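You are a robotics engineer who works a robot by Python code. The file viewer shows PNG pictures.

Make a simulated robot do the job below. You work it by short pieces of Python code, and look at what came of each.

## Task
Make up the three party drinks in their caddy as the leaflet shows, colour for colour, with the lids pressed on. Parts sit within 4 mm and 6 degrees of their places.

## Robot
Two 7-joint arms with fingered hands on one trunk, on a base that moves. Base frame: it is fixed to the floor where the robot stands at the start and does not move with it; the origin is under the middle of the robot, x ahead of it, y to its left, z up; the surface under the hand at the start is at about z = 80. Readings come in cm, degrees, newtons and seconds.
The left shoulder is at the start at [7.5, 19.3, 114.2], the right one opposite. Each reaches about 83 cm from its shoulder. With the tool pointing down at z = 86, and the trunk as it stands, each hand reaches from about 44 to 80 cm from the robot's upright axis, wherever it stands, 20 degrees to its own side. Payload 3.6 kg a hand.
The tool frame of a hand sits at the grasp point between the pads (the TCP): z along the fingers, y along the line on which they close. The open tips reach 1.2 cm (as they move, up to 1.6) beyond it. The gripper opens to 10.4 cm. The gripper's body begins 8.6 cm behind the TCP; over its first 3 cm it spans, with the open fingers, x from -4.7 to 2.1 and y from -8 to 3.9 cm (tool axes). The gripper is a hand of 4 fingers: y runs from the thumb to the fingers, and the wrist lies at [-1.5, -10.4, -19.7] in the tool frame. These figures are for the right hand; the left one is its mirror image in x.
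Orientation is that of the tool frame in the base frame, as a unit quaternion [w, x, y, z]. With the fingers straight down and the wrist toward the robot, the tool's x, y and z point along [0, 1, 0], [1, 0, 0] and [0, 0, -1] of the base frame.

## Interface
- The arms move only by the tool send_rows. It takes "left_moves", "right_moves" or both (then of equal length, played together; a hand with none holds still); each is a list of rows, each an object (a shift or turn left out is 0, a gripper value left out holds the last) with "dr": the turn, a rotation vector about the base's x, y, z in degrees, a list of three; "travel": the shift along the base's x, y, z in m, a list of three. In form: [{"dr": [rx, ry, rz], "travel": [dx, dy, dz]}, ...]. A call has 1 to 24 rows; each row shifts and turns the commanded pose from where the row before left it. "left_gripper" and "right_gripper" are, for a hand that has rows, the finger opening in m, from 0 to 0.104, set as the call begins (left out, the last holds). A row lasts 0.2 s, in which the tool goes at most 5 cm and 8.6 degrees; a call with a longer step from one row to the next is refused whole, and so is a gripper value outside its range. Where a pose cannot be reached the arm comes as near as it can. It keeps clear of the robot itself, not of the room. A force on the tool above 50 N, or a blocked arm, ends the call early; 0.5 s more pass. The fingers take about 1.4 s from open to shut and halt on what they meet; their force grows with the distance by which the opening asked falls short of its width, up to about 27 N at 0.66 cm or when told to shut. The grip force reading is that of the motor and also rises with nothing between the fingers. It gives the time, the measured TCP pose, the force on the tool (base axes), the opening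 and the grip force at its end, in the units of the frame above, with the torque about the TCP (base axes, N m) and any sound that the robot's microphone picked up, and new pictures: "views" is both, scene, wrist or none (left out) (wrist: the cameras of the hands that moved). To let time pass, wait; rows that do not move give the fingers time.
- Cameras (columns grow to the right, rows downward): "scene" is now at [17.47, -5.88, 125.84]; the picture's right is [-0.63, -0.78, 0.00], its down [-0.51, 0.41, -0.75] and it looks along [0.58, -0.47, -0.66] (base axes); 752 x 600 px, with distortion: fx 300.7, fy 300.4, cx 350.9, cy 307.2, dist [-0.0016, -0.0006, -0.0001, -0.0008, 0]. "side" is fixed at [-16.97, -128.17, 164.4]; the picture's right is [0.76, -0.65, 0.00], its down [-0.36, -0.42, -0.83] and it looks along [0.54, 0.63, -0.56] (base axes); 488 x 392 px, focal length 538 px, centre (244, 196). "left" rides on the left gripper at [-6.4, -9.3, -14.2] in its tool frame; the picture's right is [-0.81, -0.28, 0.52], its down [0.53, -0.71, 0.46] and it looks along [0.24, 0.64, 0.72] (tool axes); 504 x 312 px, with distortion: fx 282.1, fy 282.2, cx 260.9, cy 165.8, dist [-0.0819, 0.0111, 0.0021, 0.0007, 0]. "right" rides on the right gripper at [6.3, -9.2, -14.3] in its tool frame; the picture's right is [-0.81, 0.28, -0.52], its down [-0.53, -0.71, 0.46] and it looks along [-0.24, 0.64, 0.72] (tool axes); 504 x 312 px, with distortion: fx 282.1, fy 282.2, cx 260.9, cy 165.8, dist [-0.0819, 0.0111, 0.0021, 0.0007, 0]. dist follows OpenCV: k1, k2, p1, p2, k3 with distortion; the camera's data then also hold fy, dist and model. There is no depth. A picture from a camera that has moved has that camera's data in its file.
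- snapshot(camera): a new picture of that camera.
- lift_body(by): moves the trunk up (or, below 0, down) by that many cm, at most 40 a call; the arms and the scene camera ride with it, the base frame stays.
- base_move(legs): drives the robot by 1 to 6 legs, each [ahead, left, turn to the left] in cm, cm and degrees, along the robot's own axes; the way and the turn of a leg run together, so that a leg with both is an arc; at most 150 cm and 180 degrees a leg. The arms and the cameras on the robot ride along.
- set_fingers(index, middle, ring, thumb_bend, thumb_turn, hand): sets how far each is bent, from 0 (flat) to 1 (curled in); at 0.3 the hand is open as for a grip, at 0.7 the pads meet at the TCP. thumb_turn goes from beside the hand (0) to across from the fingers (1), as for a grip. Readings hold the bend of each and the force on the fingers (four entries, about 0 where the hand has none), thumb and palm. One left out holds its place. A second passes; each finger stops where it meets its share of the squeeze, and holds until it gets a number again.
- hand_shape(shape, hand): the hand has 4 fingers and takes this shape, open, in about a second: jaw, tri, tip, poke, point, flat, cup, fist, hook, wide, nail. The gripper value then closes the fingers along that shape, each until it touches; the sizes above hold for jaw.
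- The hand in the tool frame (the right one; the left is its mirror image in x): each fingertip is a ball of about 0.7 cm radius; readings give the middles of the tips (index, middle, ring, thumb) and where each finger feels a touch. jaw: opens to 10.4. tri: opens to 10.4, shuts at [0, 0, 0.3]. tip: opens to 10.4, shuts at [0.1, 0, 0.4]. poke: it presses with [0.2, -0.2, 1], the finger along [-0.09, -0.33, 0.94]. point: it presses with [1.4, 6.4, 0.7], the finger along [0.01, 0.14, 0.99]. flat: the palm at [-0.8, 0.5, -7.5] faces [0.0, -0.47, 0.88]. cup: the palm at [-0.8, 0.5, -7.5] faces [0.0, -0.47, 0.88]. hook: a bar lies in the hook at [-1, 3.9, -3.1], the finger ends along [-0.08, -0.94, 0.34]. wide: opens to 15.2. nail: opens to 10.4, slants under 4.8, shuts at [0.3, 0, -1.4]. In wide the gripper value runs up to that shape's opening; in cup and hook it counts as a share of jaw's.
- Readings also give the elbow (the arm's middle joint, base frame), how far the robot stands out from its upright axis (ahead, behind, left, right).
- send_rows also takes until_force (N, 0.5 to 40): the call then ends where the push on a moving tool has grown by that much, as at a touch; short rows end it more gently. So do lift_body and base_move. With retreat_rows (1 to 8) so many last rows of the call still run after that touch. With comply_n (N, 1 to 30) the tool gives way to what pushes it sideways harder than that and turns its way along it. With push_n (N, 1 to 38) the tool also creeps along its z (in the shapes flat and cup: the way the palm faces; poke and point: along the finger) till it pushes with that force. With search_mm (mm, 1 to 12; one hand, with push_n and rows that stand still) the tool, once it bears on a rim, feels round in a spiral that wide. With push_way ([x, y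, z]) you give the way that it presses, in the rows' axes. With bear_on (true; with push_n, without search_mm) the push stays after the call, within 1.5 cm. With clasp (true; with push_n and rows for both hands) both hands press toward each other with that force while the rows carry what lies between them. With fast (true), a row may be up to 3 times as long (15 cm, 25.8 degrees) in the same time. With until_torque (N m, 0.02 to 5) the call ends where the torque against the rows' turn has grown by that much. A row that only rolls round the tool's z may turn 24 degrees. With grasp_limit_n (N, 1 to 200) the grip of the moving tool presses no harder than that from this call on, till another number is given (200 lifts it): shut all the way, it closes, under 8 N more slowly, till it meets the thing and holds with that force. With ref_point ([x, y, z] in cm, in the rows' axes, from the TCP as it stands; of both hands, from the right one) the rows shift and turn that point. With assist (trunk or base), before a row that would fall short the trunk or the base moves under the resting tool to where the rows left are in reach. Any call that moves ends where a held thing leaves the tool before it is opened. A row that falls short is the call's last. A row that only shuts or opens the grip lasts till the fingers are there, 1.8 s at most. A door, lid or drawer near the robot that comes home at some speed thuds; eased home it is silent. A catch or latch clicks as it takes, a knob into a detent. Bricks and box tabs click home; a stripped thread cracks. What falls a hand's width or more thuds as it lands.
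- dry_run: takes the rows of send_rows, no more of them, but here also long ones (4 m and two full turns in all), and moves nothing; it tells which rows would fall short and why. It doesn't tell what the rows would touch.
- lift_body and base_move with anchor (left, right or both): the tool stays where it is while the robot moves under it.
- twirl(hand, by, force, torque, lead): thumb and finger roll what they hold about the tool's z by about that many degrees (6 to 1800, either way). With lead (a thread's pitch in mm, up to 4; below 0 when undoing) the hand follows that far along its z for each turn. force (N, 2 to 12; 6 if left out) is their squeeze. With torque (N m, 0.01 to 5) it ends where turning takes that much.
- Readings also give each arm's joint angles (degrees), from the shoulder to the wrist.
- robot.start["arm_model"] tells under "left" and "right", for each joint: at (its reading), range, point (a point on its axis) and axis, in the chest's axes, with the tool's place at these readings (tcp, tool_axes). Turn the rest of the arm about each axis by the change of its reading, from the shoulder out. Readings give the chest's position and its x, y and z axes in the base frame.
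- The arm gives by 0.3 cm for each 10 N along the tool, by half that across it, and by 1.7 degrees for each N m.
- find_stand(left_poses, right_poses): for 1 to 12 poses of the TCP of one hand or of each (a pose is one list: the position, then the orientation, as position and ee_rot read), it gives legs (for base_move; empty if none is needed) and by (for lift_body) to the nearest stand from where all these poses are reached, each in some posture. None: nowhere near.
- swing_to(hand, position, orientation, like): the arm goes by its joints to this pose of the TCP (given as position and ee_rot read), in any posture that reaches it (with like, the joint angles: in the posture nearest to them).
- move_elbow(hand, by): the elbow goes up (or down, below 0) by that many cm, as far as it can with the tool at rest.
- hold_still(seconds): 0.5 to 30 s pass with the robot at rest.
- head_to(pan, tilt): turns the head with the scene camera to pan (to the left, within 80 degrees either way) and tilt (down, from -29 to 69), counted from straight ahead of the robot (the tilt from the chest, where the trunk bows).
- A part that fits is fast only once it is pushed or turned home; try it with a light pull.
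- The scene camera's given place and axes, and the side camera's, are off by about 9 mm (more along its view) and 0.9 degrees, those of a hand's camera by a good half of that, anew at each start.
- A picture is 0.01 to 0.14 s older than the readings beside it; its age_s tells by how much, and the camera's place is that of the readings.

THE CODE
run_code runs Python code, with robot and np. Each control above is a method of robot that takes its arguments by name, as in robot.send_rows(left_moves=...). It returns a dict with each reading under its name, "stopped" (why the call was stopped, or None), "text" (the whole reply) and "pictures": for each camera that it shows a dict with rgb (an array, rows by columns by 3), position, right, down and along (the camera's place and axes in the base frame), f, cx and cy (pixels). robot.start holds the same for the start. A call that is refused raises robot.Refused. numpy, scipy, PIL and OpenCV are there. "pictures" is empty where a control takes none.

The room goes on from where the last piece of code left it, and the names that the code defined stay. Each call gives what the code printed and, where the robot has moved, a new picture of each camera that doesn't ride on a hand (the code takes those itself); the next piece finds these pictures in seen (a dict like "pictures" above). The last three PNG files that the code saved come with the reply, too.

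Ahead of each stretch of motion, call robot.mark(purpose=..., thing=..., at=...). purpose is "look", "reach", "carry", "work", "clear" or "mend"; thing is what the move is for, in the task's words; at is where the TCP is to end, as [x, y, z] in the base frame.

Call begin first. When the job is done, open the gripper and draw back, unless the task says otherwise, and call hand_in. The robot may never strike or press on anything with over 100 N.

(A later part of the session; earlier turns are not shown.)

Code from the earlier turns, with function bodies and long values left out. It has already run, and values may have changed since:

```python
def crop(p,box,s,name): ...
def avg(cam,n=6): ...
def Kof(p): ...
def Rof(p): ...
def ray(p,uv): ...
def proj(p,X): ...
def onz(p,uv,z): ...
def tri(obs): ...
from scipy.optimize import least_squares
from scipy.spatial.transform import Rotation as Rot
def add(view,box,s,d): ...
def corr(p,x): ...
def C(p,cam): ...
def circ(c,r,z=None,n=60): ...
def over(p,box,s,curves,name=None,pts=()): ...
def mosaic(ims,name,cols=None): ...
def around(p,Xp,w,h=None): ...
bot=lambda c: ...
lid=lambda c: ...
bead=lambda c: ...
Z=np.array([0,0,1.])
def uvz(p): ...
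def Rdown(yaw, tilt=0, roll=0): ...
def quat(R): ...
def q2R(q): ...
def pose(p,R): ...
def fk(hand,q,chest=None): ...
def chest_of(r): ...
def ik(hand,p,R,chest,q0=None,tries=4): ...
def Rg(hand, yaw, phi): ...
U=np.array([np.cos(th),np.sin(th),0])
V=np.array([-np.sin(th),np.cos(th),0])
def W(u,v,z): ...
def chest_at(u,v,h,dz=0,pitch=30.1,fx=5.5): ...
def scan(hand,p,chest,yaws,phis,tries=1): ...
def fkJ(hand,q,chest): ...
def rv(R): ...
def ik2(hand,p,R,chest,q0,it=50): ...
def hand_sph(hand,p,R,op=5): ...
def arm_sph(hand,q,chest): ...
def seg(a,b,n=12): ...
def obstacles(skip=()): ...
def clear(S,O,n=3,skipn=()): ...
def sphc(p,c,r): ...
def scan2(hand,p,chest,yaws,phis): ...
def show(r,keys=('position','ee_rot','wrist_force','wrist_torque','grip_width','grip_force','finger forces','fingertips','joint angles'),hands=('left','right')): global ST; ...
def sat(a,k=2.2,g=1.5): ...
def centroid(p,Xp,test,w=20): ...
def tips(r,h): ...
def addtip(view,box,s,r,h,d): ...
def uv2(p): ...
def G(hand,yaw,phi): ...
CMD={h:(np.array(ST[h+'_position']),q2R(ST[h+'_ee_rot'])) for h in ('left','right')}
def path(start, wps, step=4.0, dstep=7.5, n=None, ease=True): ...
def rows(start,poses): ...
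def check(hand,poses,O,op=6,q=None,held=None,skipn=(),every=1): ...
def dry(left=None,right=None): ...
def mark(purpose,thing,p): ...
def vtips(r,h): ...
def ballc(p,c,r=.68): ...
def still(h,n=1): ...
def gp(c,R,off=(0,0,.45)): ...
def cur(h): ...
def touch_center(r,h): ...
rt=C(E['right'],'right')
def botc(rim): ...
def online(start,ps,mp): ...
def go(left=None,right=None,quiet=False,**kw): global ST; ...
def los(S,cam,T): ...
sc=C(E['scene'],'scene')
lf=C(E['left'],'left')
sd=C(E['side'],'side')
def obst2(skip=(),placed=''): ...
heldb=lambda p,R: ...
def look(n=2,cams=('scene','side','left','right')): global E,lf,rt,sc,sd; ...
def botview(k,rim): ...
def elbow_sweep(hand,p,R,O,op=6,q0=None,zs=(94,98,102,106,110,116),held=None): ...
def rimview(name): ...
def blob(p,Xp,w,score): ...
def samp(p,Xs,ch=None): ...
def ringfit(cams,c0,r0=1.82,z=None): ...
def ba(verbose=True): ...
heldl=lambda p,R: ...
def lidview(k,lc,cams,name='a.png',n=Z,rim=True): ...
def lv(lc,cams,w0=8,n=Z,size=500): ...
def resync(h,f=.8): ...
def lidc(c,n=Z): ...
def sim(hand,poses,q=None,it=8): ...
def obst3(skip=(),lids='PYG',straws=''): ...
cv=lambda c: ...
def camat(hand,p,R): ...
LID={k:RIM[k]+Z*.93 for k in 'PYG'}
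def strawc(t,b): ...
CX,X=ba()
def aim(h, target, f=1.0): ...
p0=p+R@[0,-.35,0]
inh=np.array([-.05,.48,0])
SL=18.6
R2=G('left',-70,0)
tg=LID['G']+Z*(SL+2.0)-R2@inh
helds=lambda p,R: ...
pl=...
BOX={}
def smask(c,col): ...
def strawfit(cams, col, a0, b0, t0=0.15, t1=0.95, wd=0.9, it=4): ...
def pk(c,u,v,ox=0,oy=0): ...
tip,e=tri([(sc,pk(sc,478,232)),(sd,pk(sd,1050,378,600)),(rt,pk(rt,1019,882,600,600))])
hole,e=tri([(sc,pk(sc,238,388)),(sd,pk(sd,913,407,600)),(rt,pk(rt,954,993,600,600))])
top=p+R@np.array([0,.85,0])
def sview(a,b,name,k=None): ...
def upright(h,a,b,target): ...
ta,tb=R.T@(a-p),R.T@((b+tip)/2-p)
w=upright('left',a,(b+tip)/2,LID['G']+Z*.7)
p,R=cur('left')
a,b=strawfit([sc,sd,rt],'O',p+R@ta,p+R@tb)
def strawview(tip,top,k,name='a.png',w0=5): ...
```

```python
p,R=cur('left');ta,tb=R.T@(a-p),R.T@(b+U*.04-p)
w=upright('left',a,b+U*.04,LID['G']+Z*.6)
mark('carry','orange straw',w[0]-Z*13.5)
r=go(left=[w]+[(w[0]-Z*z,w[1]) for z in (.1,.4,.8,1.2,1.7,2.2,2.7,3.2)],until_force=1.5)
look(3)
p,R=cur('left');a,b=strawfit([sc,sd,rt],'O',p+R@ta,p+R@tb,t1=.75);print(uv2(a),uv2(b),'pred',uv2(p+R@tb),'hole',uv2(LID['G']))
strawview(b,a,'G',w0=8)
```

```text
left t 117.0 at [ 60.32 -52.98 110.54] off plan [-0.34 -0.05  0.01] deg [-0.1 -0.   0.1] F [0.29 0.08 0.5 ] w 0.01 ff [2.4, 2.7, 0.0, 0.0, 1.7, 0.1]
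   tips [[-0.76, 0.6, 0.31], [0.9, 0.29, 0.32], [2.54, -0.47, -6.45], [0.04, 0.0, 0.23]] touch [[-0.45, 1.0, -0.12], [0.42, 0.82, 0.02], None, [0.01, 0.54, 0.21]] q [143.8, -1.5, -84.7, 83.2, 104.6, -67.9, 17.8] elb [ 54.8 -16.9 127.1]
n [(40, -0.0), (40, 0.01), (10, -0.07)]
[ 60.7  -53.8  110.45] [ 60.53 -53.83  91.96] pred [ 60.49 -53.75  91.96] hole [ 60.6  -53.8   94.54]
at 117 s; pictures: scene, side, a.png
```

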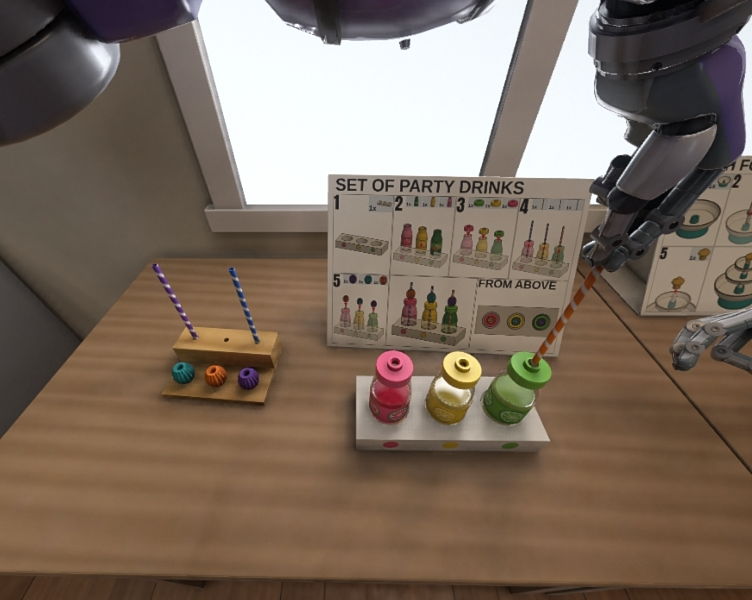

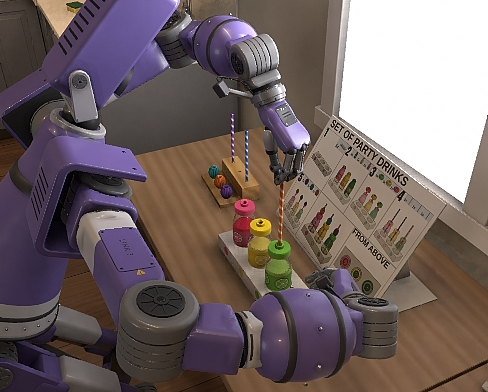

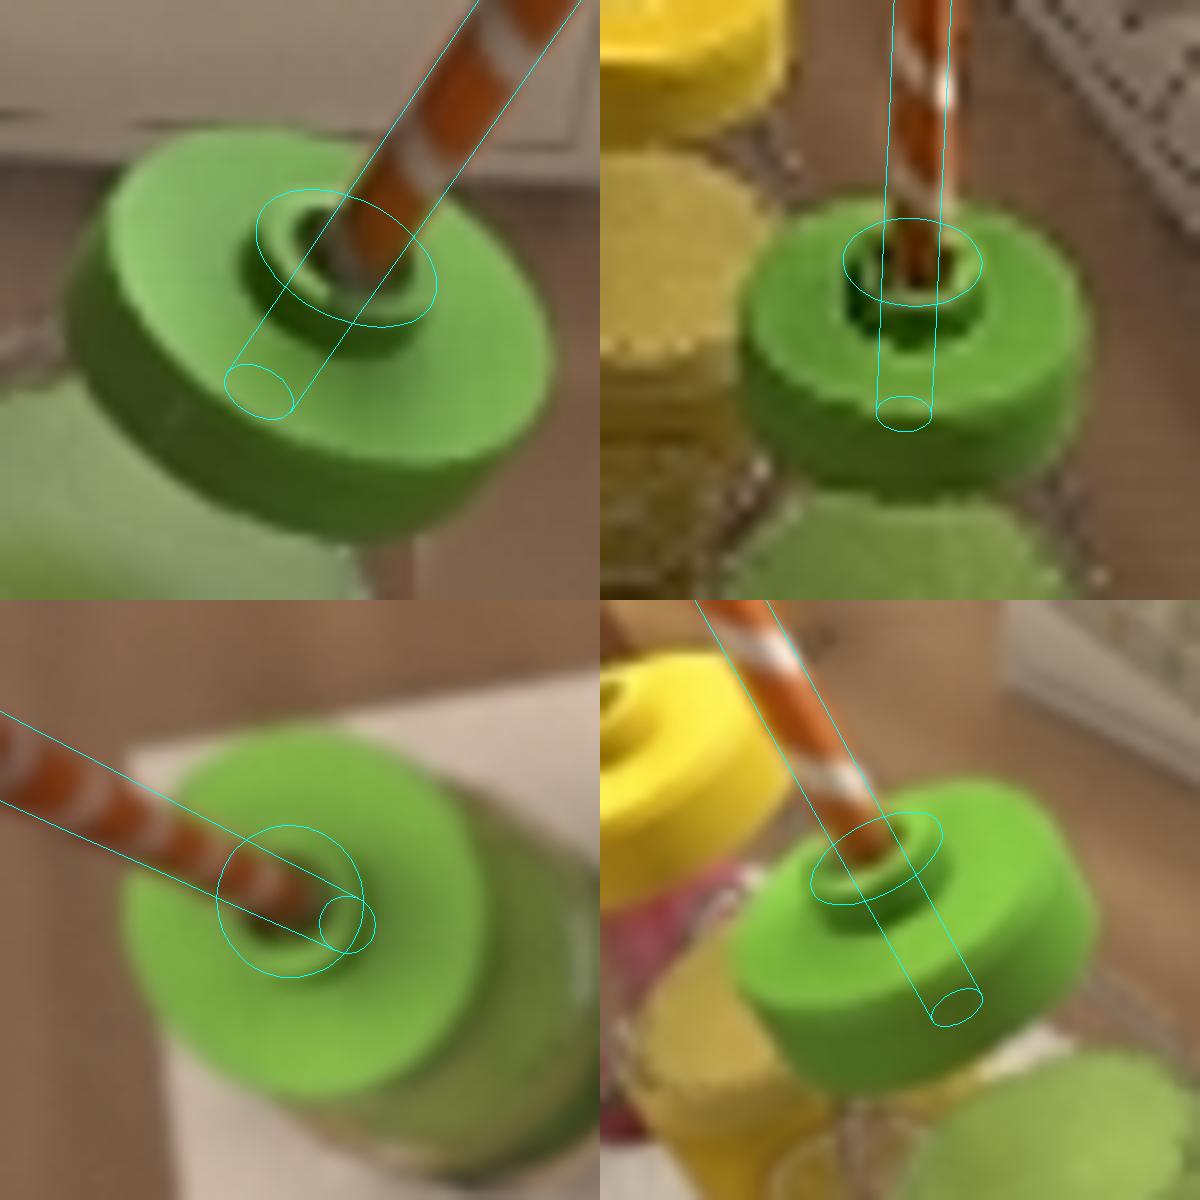

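```python
p,R=CMD['left'];p1=p-U*.08-Z*9.0
r=go(left=path(CMD['left'],[(p1,R)],step=1.7),quiet=True)
r=go(left=[(p1-Z*z,R) for z in (.45,.9,1.25,1.55,1.85,2.15,2.45)],until_force=1.5)
look(3)
p,R=cur('left');a,b=strawfit([sc,sd,rt],'O',p+R@ta,LID['G'],t0=.3,t1=.9);print(uv2(a),uv2(b),'tip pred',uv2(p+R@tb),'hole',uv2(LID['G']))
mosaic([over(c,around(c,LID['G']-Z*2,w,int(w*1.4)),550/w,[seg(np.r_[LID['G'][:2],81.4],LID['G']+Z*7)]) for c,w in ((sc,130),(sd,70),(rt,150))],'a.png')
```

```text
left t 119.1 at [ 60.24 -53.11 101.56] off plan [-0.34 -0.19  0.03] deg [ 0.  -0.   0.1] F [0.78 0.94 0.4 ] w 0.01 ff [2.6, 2.7, 0.1, 0.0, 1.8, 0.0]
left t 120.7 at [ 60.15 -53.01  99.89] off plan [-0.43 -0.09  0.81] deg [ 0. -0. -0.] F [ 0.48 -0.59 -0.7 ] w 0.01 ff [2.5, 3.0, 0.0, 0.0, 1.8, 0.0]
   tips [[-0.81, 0.48, 0.31], [0.9, 0.29, 0.32], [2.54, -0.47, -6.45], [-0.04, 0.01, 0.2]] touch [[-0.44, 0.91, -0.22], [0.41, 0.86, -0.07], None, [0.12, 0.5, 0.19]] q [135.6, -0.5, -93.6, 91.8, 93.7, -57.7, 24.5] elb [ 56.3 -16.1 122.2]
   ["stopped in row 6 (left hand): the force on the tool changed by as much as was asked; the commanded pose now lies on the row's line, as far along as the tool got"]
n [(24, -0.01), (33, 0.02), (19, -0.04)]
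[ 60.44 -53.85  99.79] [ 60.52 -53.82  94.54] tip pred [ 60.31 -53.76  81.31] hole [ 60.6  -53.8   94.54]
at 121 s; pictures: scene, side, a.png
```

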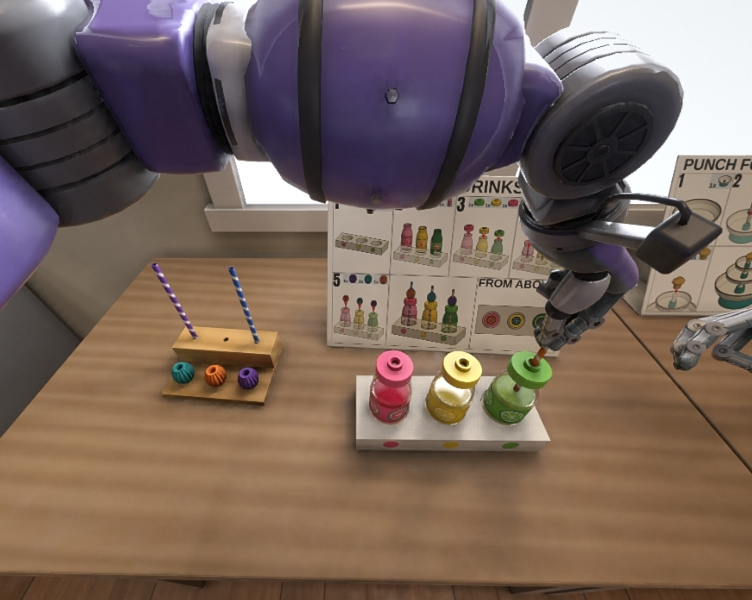

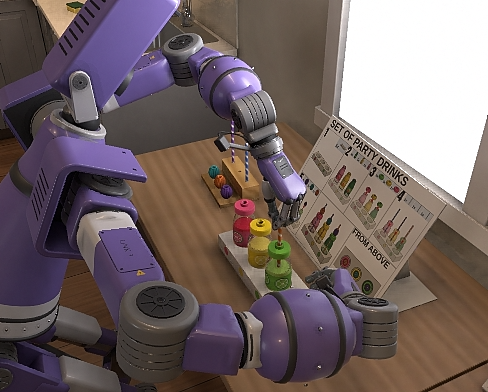

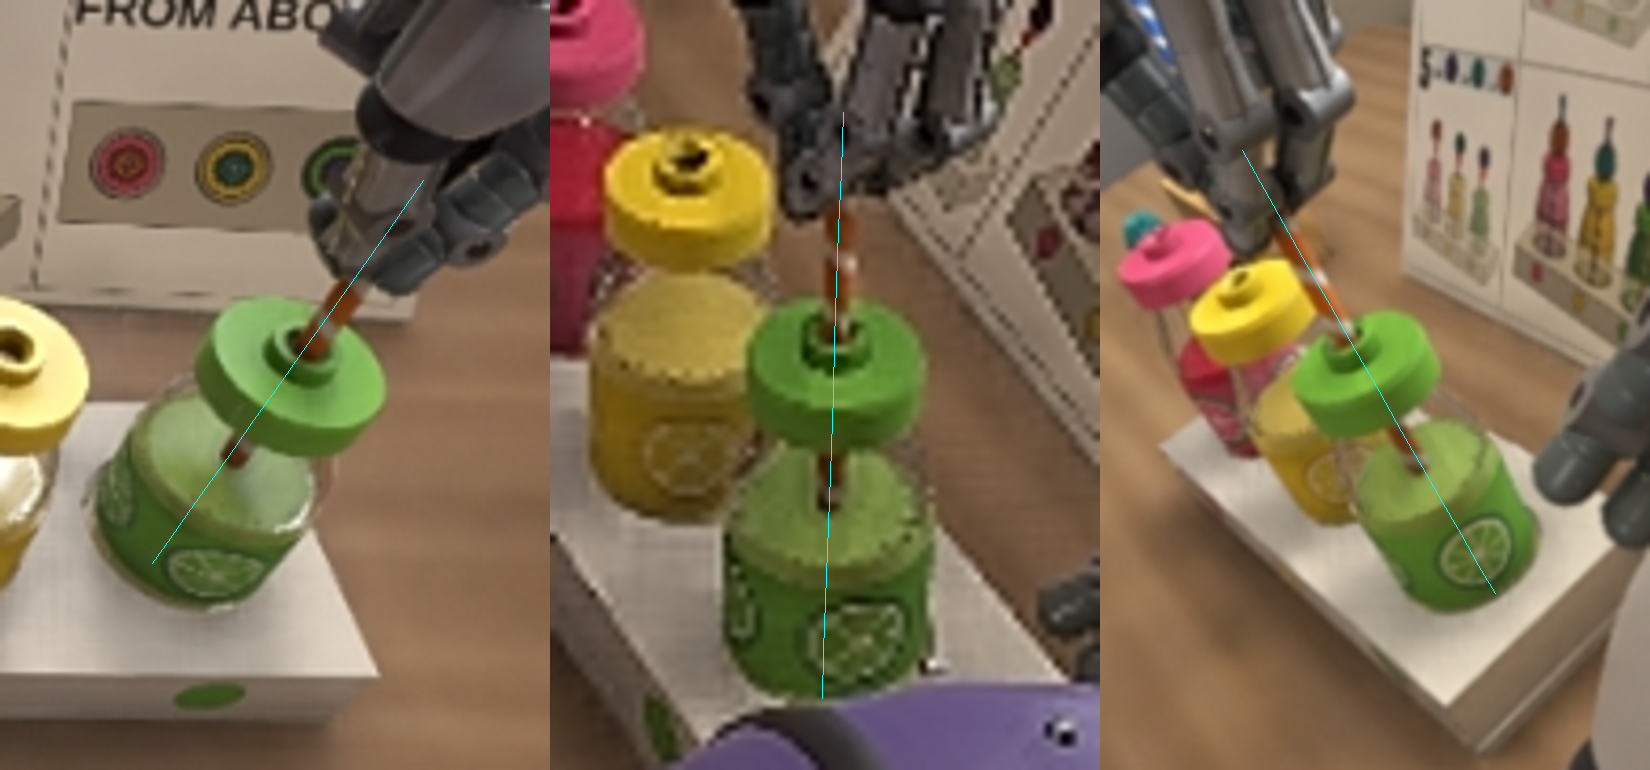

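```python
p,R=CMD['left']
mark('clear','orange straw',p-Z*1.0)
r=go(left=[(p-Z*.35+U*.1,R)])
print(r['left_bend'])
r=go(left=[(p-Z*z+U*.1,R) for z in (.7,1.05,1.25)],left_gripper=.022)
look(3)
a,b=strawfit([sc,sd,rt],'O',np.r_[LID['G'][:2],99],LID['G'],t0=.1,t1=.7);print(uv2(a),uv2(b),'hole',uv2(LID['G']))
mosaic([over(c,around(c,LID['G']-Z*0,w,int(w*1.3)),480/w,[seg(np.r_[LID['G'][:2],81.4],LID['G']+Z*7)]) for c,w in ((sc,130),(sd,70),(rt,150),(lf,160))],'a.png')
```

```text
left t 121.4 at [ 60.32 -52.93  99.79] off plan [-0.36 -0.    0.25] deg [-0.1 -0.  -0. ] F [-0.6  -0.06  2.6 ] w 0.01 ff [2.6, 3.0, 0.0, 0.1, 1.8, 0.0]
   tips [[-0.81, 0.48, 0.31], [0.9, 0.29, 0.32], [2.54, -0.47, -6.45], [-0.04, 0.01, 0.2]] touch [[-0.38, 0.84, -0.21], [0.43, 0.81, -0.03], None, [0.07, 0.48, 0.29]] q [135.4, -0.5, -93.7, 91.7, 93.5, -57.6, 24.4] elb [ 56.4 -16.  121.7]
[0.71, 0.71, 1.0, 0.7, 1.0]
left t 122.5 at [ 60.65 -52.9   98.76] off plan [-0.03  0.02  0.12] deg [-0.2 -0.  -0. ] F [-0.28  0.65  2.1 ] w 2.52 ff [2.9, 2.7, 0.0, 0.0, 0.0, 0.0]
   tips [[-0.91, 1.97, 0.39], [0.94, 2.09, 0.32], [2.51, -0.72, -5.59], [-0.04, -1.89, 0.27]] touch [[-0.4, 2.09, 0.28], [0.4, 2.12, 0.39], None, None] q [134.3, -0.5, -94.4, 91.7, 92.4, -56.8, 24.5] elb [ 56.6 -16.2 121.4]
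n [(40, -0.0), (0, None), (15, -0.0)]
[ 61.15 -54.73  99.  ] [ 60.9  -54.45  94.54] hole [ 60.6  -53.8   94.54]
at 122 s; pictures: scene, side, a.png
```

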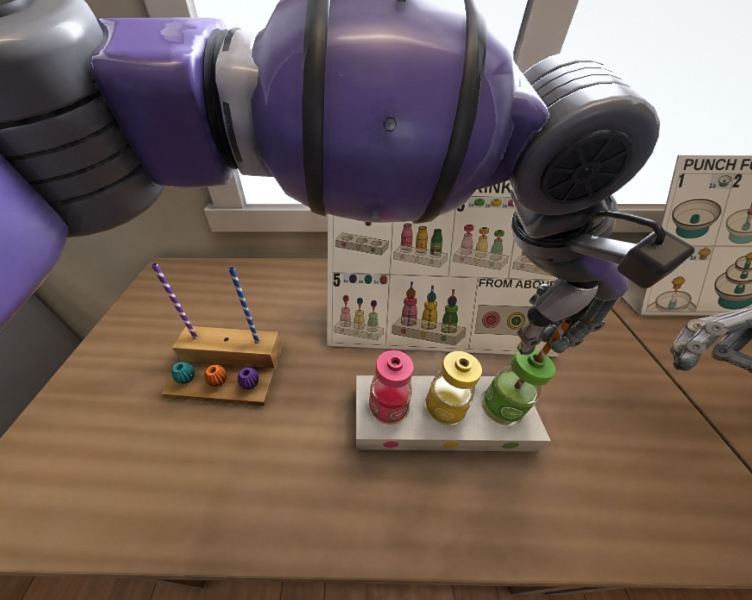

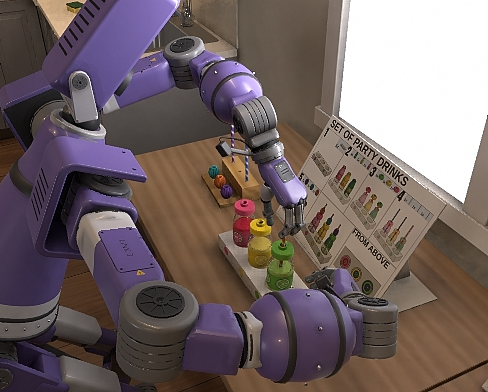

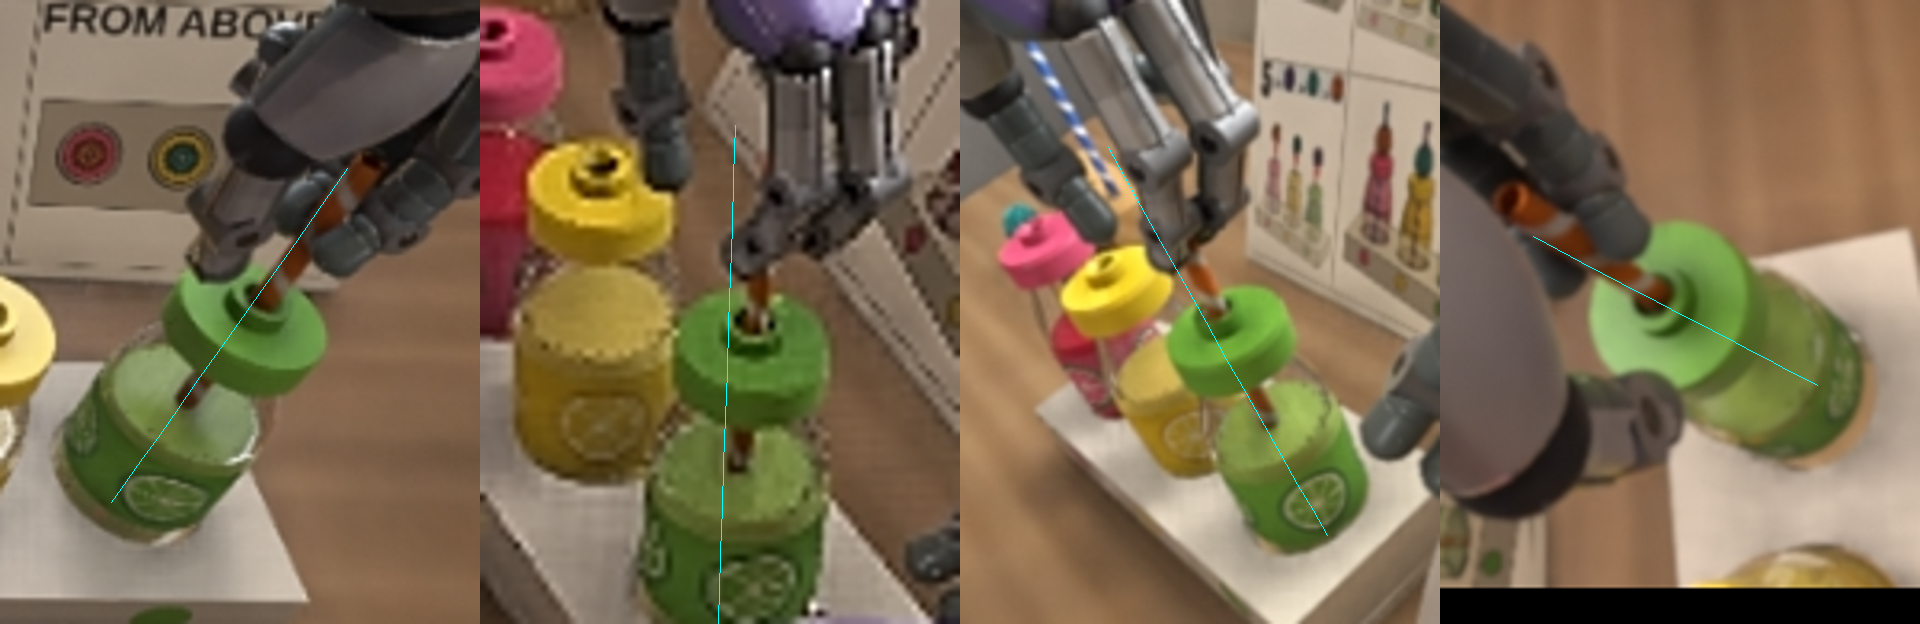

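```python
p,R=cur('left');sc_=p+R@np.array([0,2.1,.33]);print(uv2(sc_),r['left_bend'])
d=LID['G']-np.array(a);d[2]=0;d2=LID['G']-sc_;d2[2]=0;print(uv2(d),uv2(d2))
dd=(d+d2)/2
mark('mend','orange straw',p+dd)
r=go(left=[(CMD['left'][0]+dd*t,CMD['left'][1]) for t in (.4,.8,1.0)])
look(3)
a,b=strawfit([sc,sd,rt],'O',np.r_[LID['G'][:2],99],LID['G'],t0=.3,t1=.8);print(uv2(a),uv2(b),'hole',uv2(LID['G']))
def botv(k,name='a.png'): mosaic([over(c,around(c,LID[k]-Z*0,w,int(w*1.3)),480/w,[seg(np.r_[LID[k][:2],81.4],LID[k]+Z*7),circ(LID[k]-Z*.58,2.28)]) for c,w in ((sc,130),(sd,70),(rt,150),(lf,160))],name)
botv('G')
```

```text
[ 61.35 -54.83  98.19] [0.6, 0.6, 0.95, 0.61, 1.0]
[-0.55  0.93  0.  ] [-0.76  1.03  0.  ]
left t 123.5 at [ 59.96 -52.01  98.71] off plan [-0.07 -0.06  0.07] deg [-0.2  0.1 -0. ] F [-0.51 -0.04 -0.3 ] w 2.27 ff [4.1, 4.2, 0.0, 0.0, 0.0, 0.0]
   tips [[-0.86, 1.86, 0.43], [0.74, 1.81, 0.43], [2.51, -0.72, -5.59], [-0.04, -1.89, 0.27]] touch [[-0.41, 1.88, 0.29], [0.28, 1.87, 0.36], None, None] q [134.6, 1.2, -94.5, 94.9, 91.6, -56.8, 26.1] elb [ 56.5 -14.9 121.5]
n [(39, -0.0), (25, -0.0), (0, None)]
[ 60.37 -53.55  99.  ] [ 60.63 -53.71  94.54] hole [ 60.6  -53.8   94.54]
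at 125 s; pictures: scene, side, a.png
```

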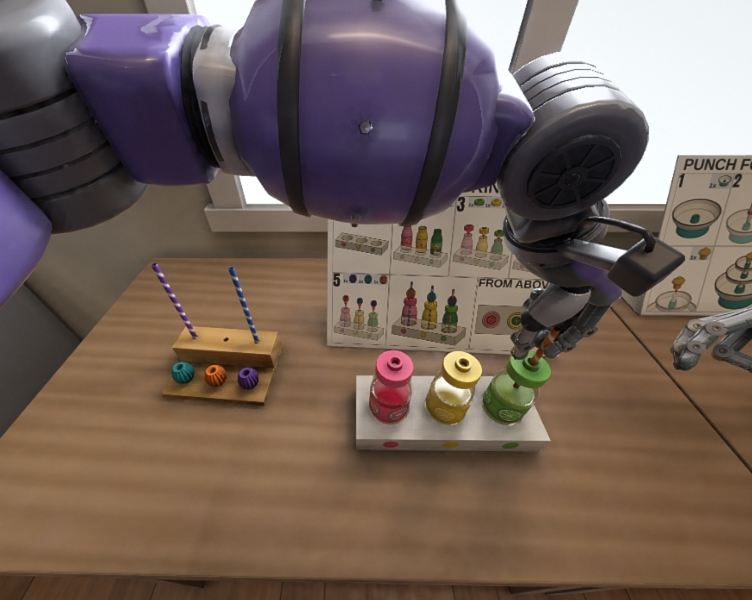

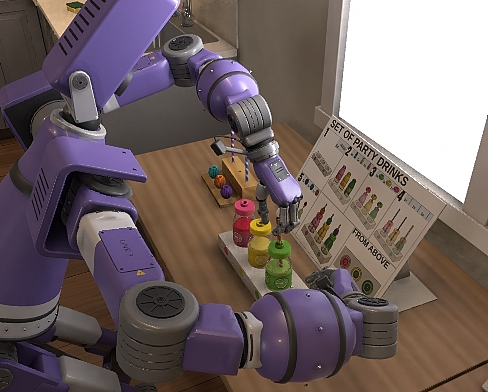

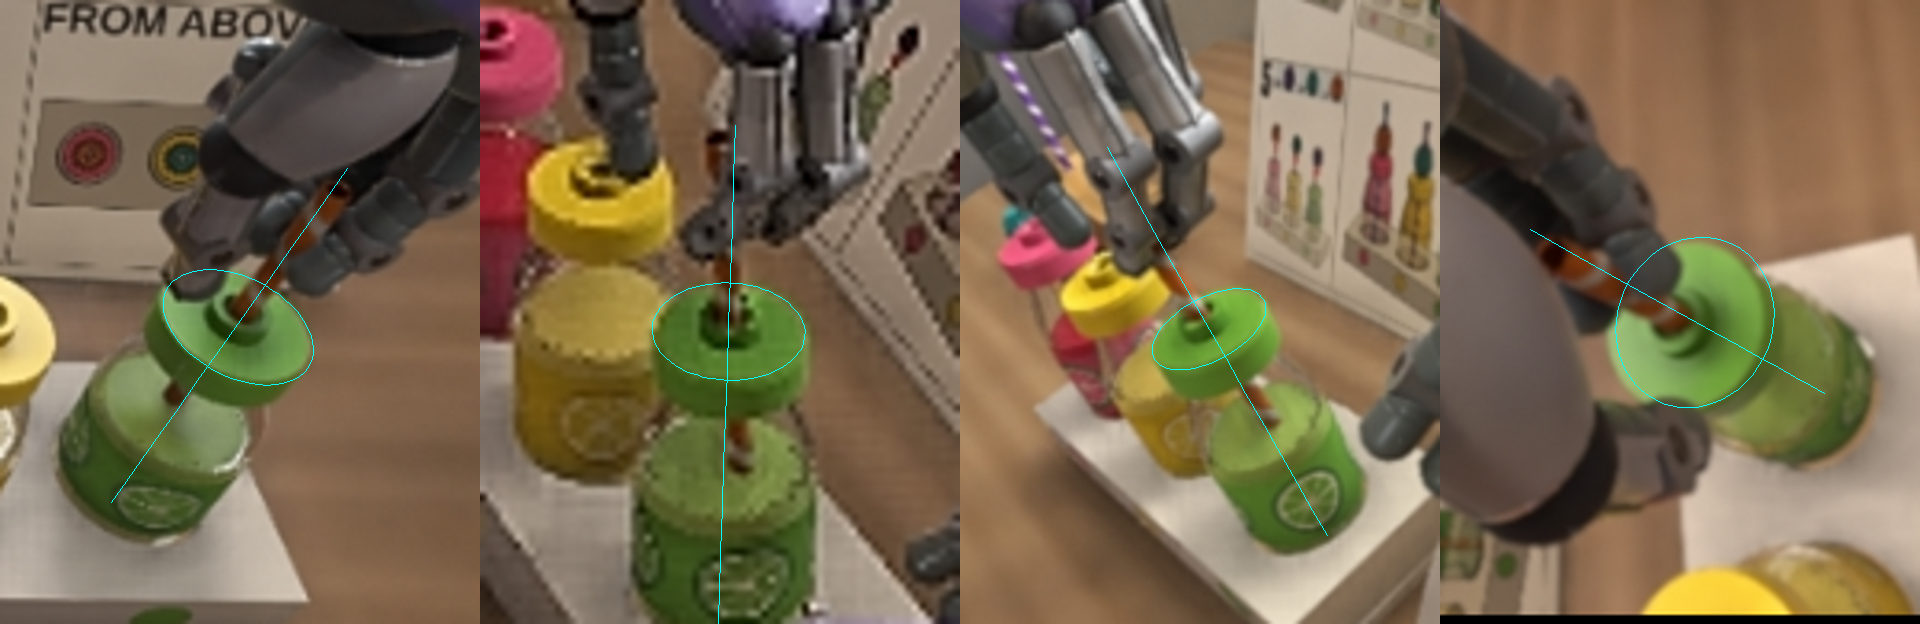

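```python
def botv(k,name='a.png',cs=None,size=620):
    ims=[]
    for c,w in ((sc,100),(sd,56),(rt,116)):
        b=around(c,LID[k]+Z*.3,w,int(w*1.45));BOX[id(c)]=(b,size/w);ims.append(over(c,b,size/w,cs if cs is not None else [seg(np.r_[LID[k][:2],81.4],LID[k]+Z*7),circ(LID[k]-Z*.58,2.28)]))
    mosaic(ims,name)
a,b=strawfit([sc,sd,rt],'O',np.r_[LID['G'][:2],100.5],np.r_[LID['G'][:2],88.5],t0=0,t1=1,wd=1.1);print(uv2(a),uv2(b),'hole',uv2(LID['G']))
botv('G',cs=[seg(a,b),circ(LID['G']-Z*.58,2.28)])
```

```text
n [(17, 0.0), (7, -0.0), (0, None)]
[ 60.11 -53.44 100.5 ] [ 61.27 -53.97  88.5 ] hole [ 60.6  -53.8   94.54]
at 125 s; pictures: a.png
```

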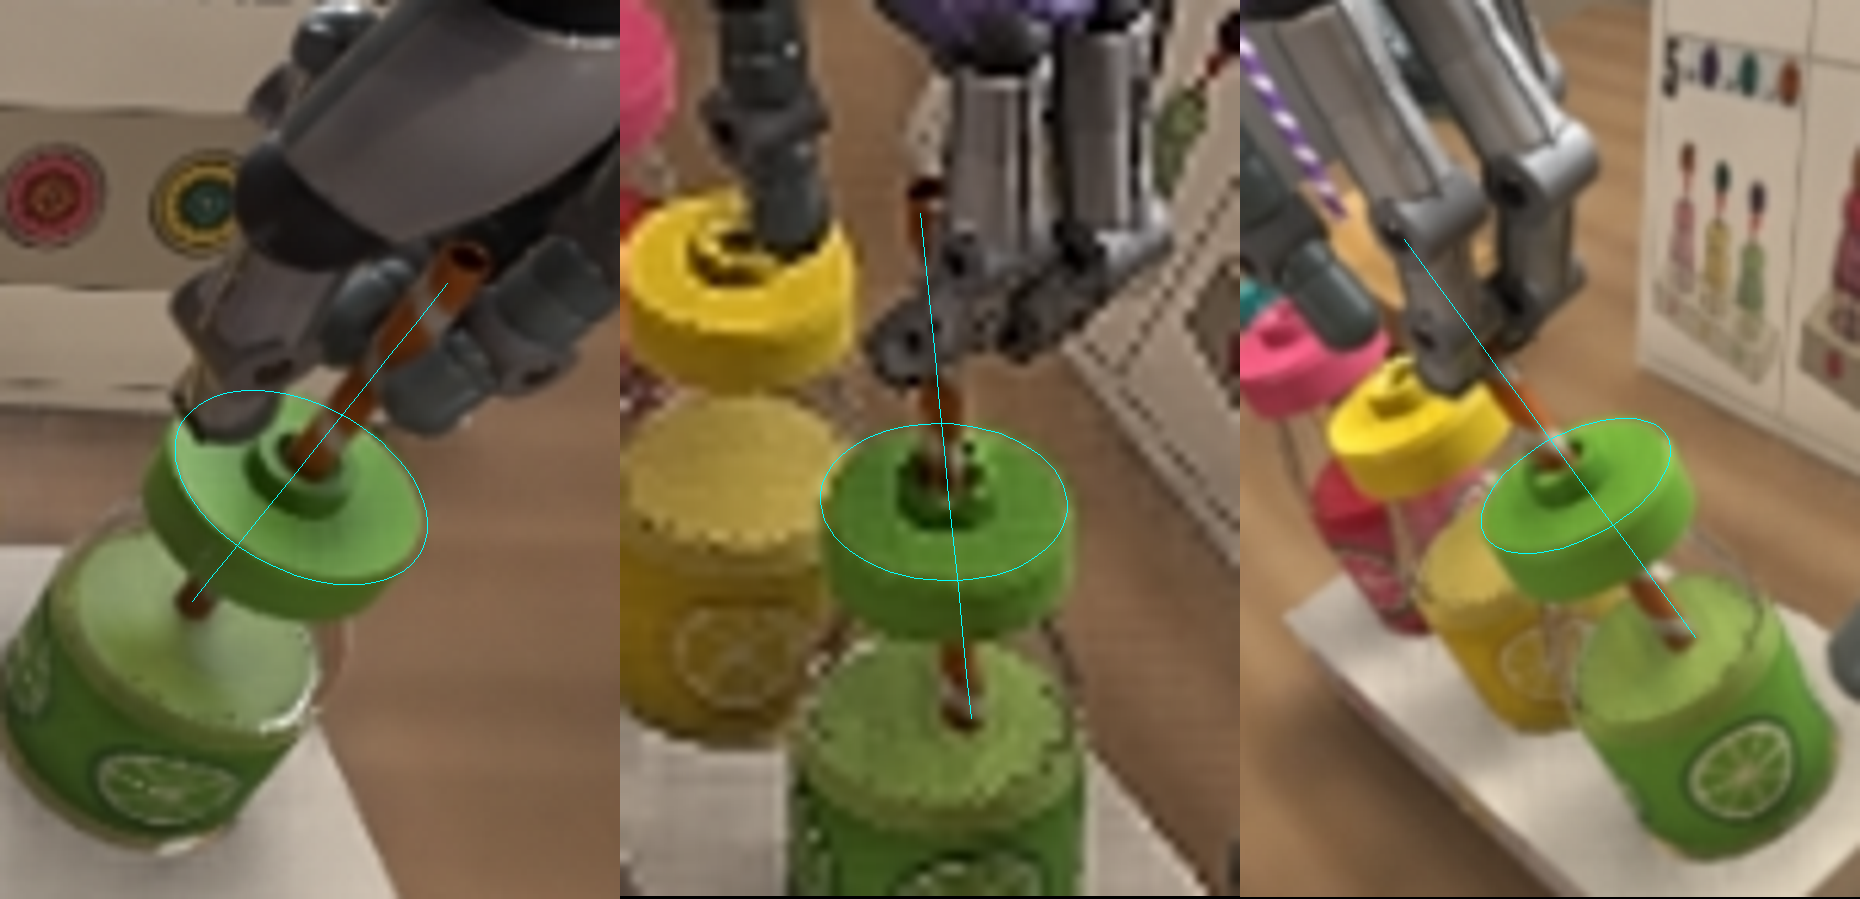

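```python
t_,e=tri([(sc,pk(sc,468,259)),(sd,pk(sd,926,188,620))]);print('top',uv2(t_),e)
m_,e=tri([(sc,pk(sc,194,604)),(sd,pk(sd,961,718,620)),(rt,pk(rt,1677,640,1240))]);print('liquid',uv2(m_),e)
h_,e=tri([(sc,pk(sc,305,457)),(sd,pk(sd,941,478,620)),(rt,pk(rt,1557,455,1240))]);print('hole',uv2(h_),e)
d=(t_-m_)/(t_-m_)[2];print('lean',np.degrees(np.arctan(uv2(d)[:2])),'foot',uv2(m_-d*(m_[2]-81.3)),'pinch',uv2(m_+d*(98.3-m_[2])), 'caddy hole',uv2(X['hG']))
```

```text
top [ 60.15 -53.53 101.1 ] [array([ 0. , -0.1]), array([-0.,  0.])]
liquid [ 61.   -53.88  88.68] [array([0.4, 0.7]), array([-0.4, -0.5]), array([ 1.1, -0.3])]
hole [ 60.61 -53.69  94.63] [array([0.4, 0.9]), array([ 0.2, -0.8]), array([0.6, 0.6])]
lean [-4.00417294  1.718358  ] foot [ 61.5 -54.1  81.3] pinch [ 60.34 -53.61  98.3 ] caddy hole [ 60.63 -53.76  83.77]
at 125 s; pictures: none, as the robot has not moved
```

```python
dd=U*.34-V*.22
r=go(left=[(CMD['left'][0]+dd*t,CMD['left'][1]) for t in (.6,1.0)])
print(r['left_bend'])
look(3)
botv('G')
```

```text
left t 126.0 at [ 60.25 -52.29  98.91] off plan [-0.12 -0.13  0.27] deg [-0.1  0.1  0.1] F [-0.83 -0.75 -0.4 ] w 2.2 ff [2.8, 2.7, 0.1, 0.0, 0.0, 0.0]
   tips [[-0.91, 1.81, 0.4], [0.79, 1.93, 0.35], [2.51, -0.72, -5.59], [-0.04, -1.89, 0.27]] touch [[-0.45, 1.81, 0.36], [0.26, 1.87, 0.38], None, None] q [134.5, 0.9, -94.3, 94.1, 91.9, -57.0, 25.5] elb [ 56.8 -15.4 121.4]
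[0.61, 0.61, 0.95, 0.61, 1.0]
at 126 s; pictures: scene, side, a.png
```

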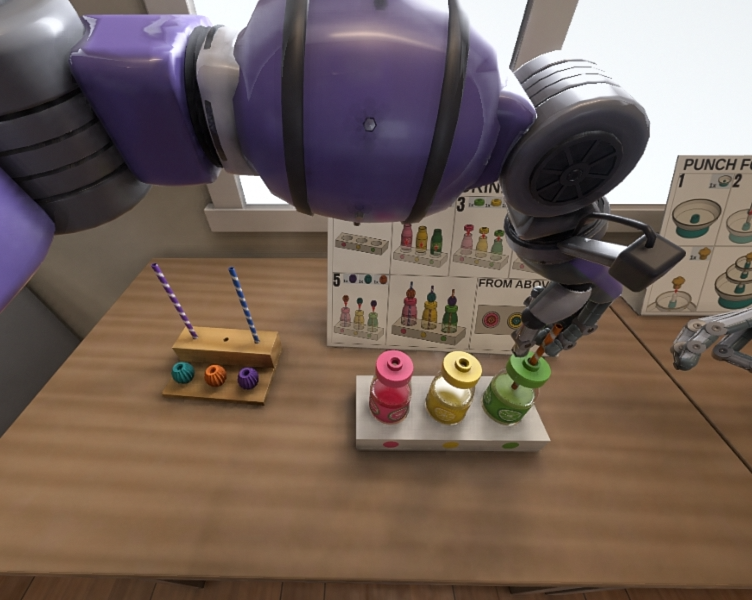

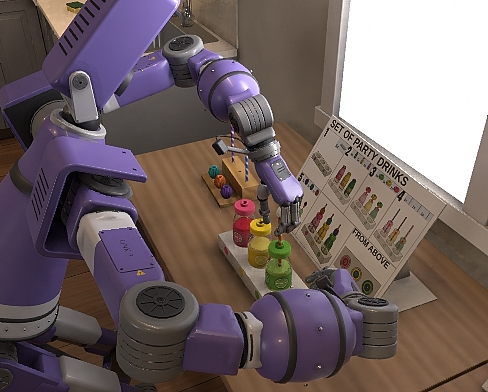

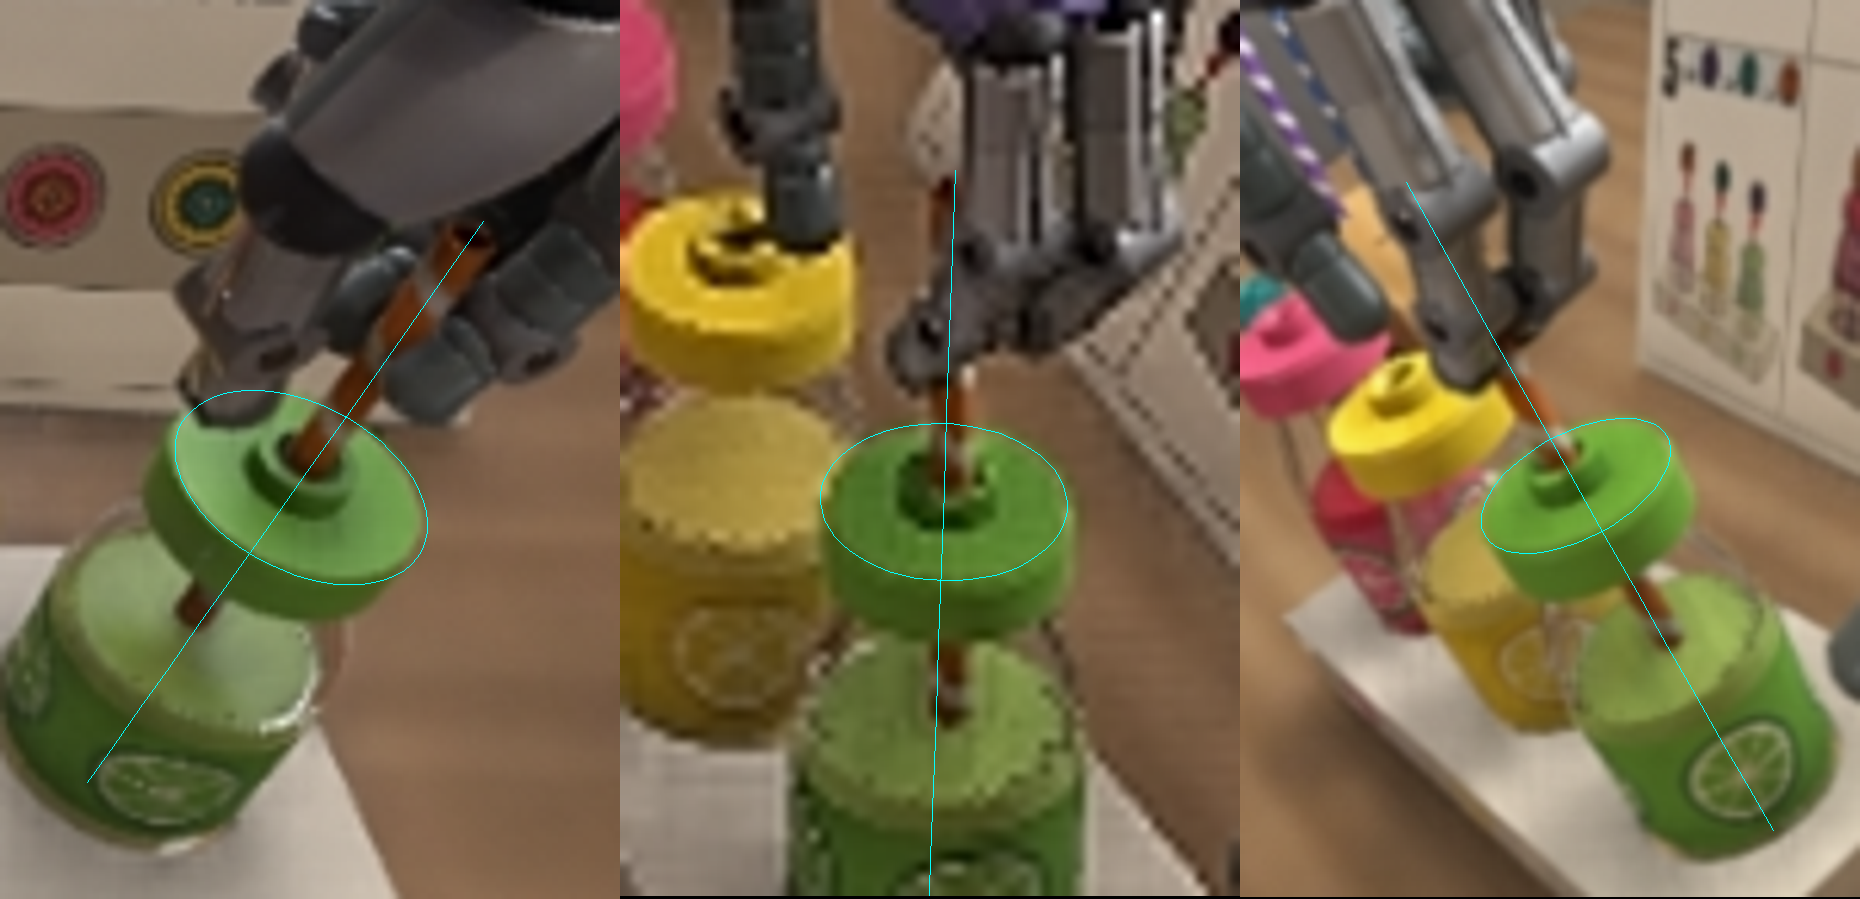

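```python
p,R=CMD['left']
r=go(left=[(p+U*.07-Z*.2,R),(p+U*.07-Z*.5,R)])
r=robot.set_fingers(index=.545,middle=.675,hand='left');show(r,keys=('wrist_force','finger forces','fingertips','bend','touch'),hands=('left',))
look(3)
botv('G')
```

```text
left t 126.8 at [ 60.36 -52.35  98.48] off plan [-0.08 -0.19  0.34] deg [-0.3  0.1 -0. ] F [0.16 0.56 2.5 ] w 2.4 ff [3.8, 3.4, 0.0, 0.1, 0.0, 0.1]
   tips [[-0.76, 1.67, 0.31], [0.84, 1.66, 0.29], [2.51, -0.72, -5.59], [-0.04, -1.89, 0.27]] touch [[-0.29, 1.69, 0.25], [0.36, 1.7, 0.32], None, None] q [134.0, 0.7, -94.6, 93.7, 91.4, -56.6, 25.5] elb [ 56.8 -15.3 121.1]
t 128.1 stopped None
left uvz [ 60.29 -52.37  98.15] {'wrist_force': [0.1, -0.8, -0.1], 'finger forces': [0.1, 0.2, 0.0, 0.0, 0.0, 0.0], 'fingertips': [[-0.9, 2.26, 0.3], [0.93, 1.68, 0.29], [2.51, -0.72, -5.59], [-0.04, -1.89, 0.27]], 'bend': [0.59, 0.64, 0.95, 0.61, 1.0], 'touch': None}
at 128 s; pictures: scene, side, a.png
```

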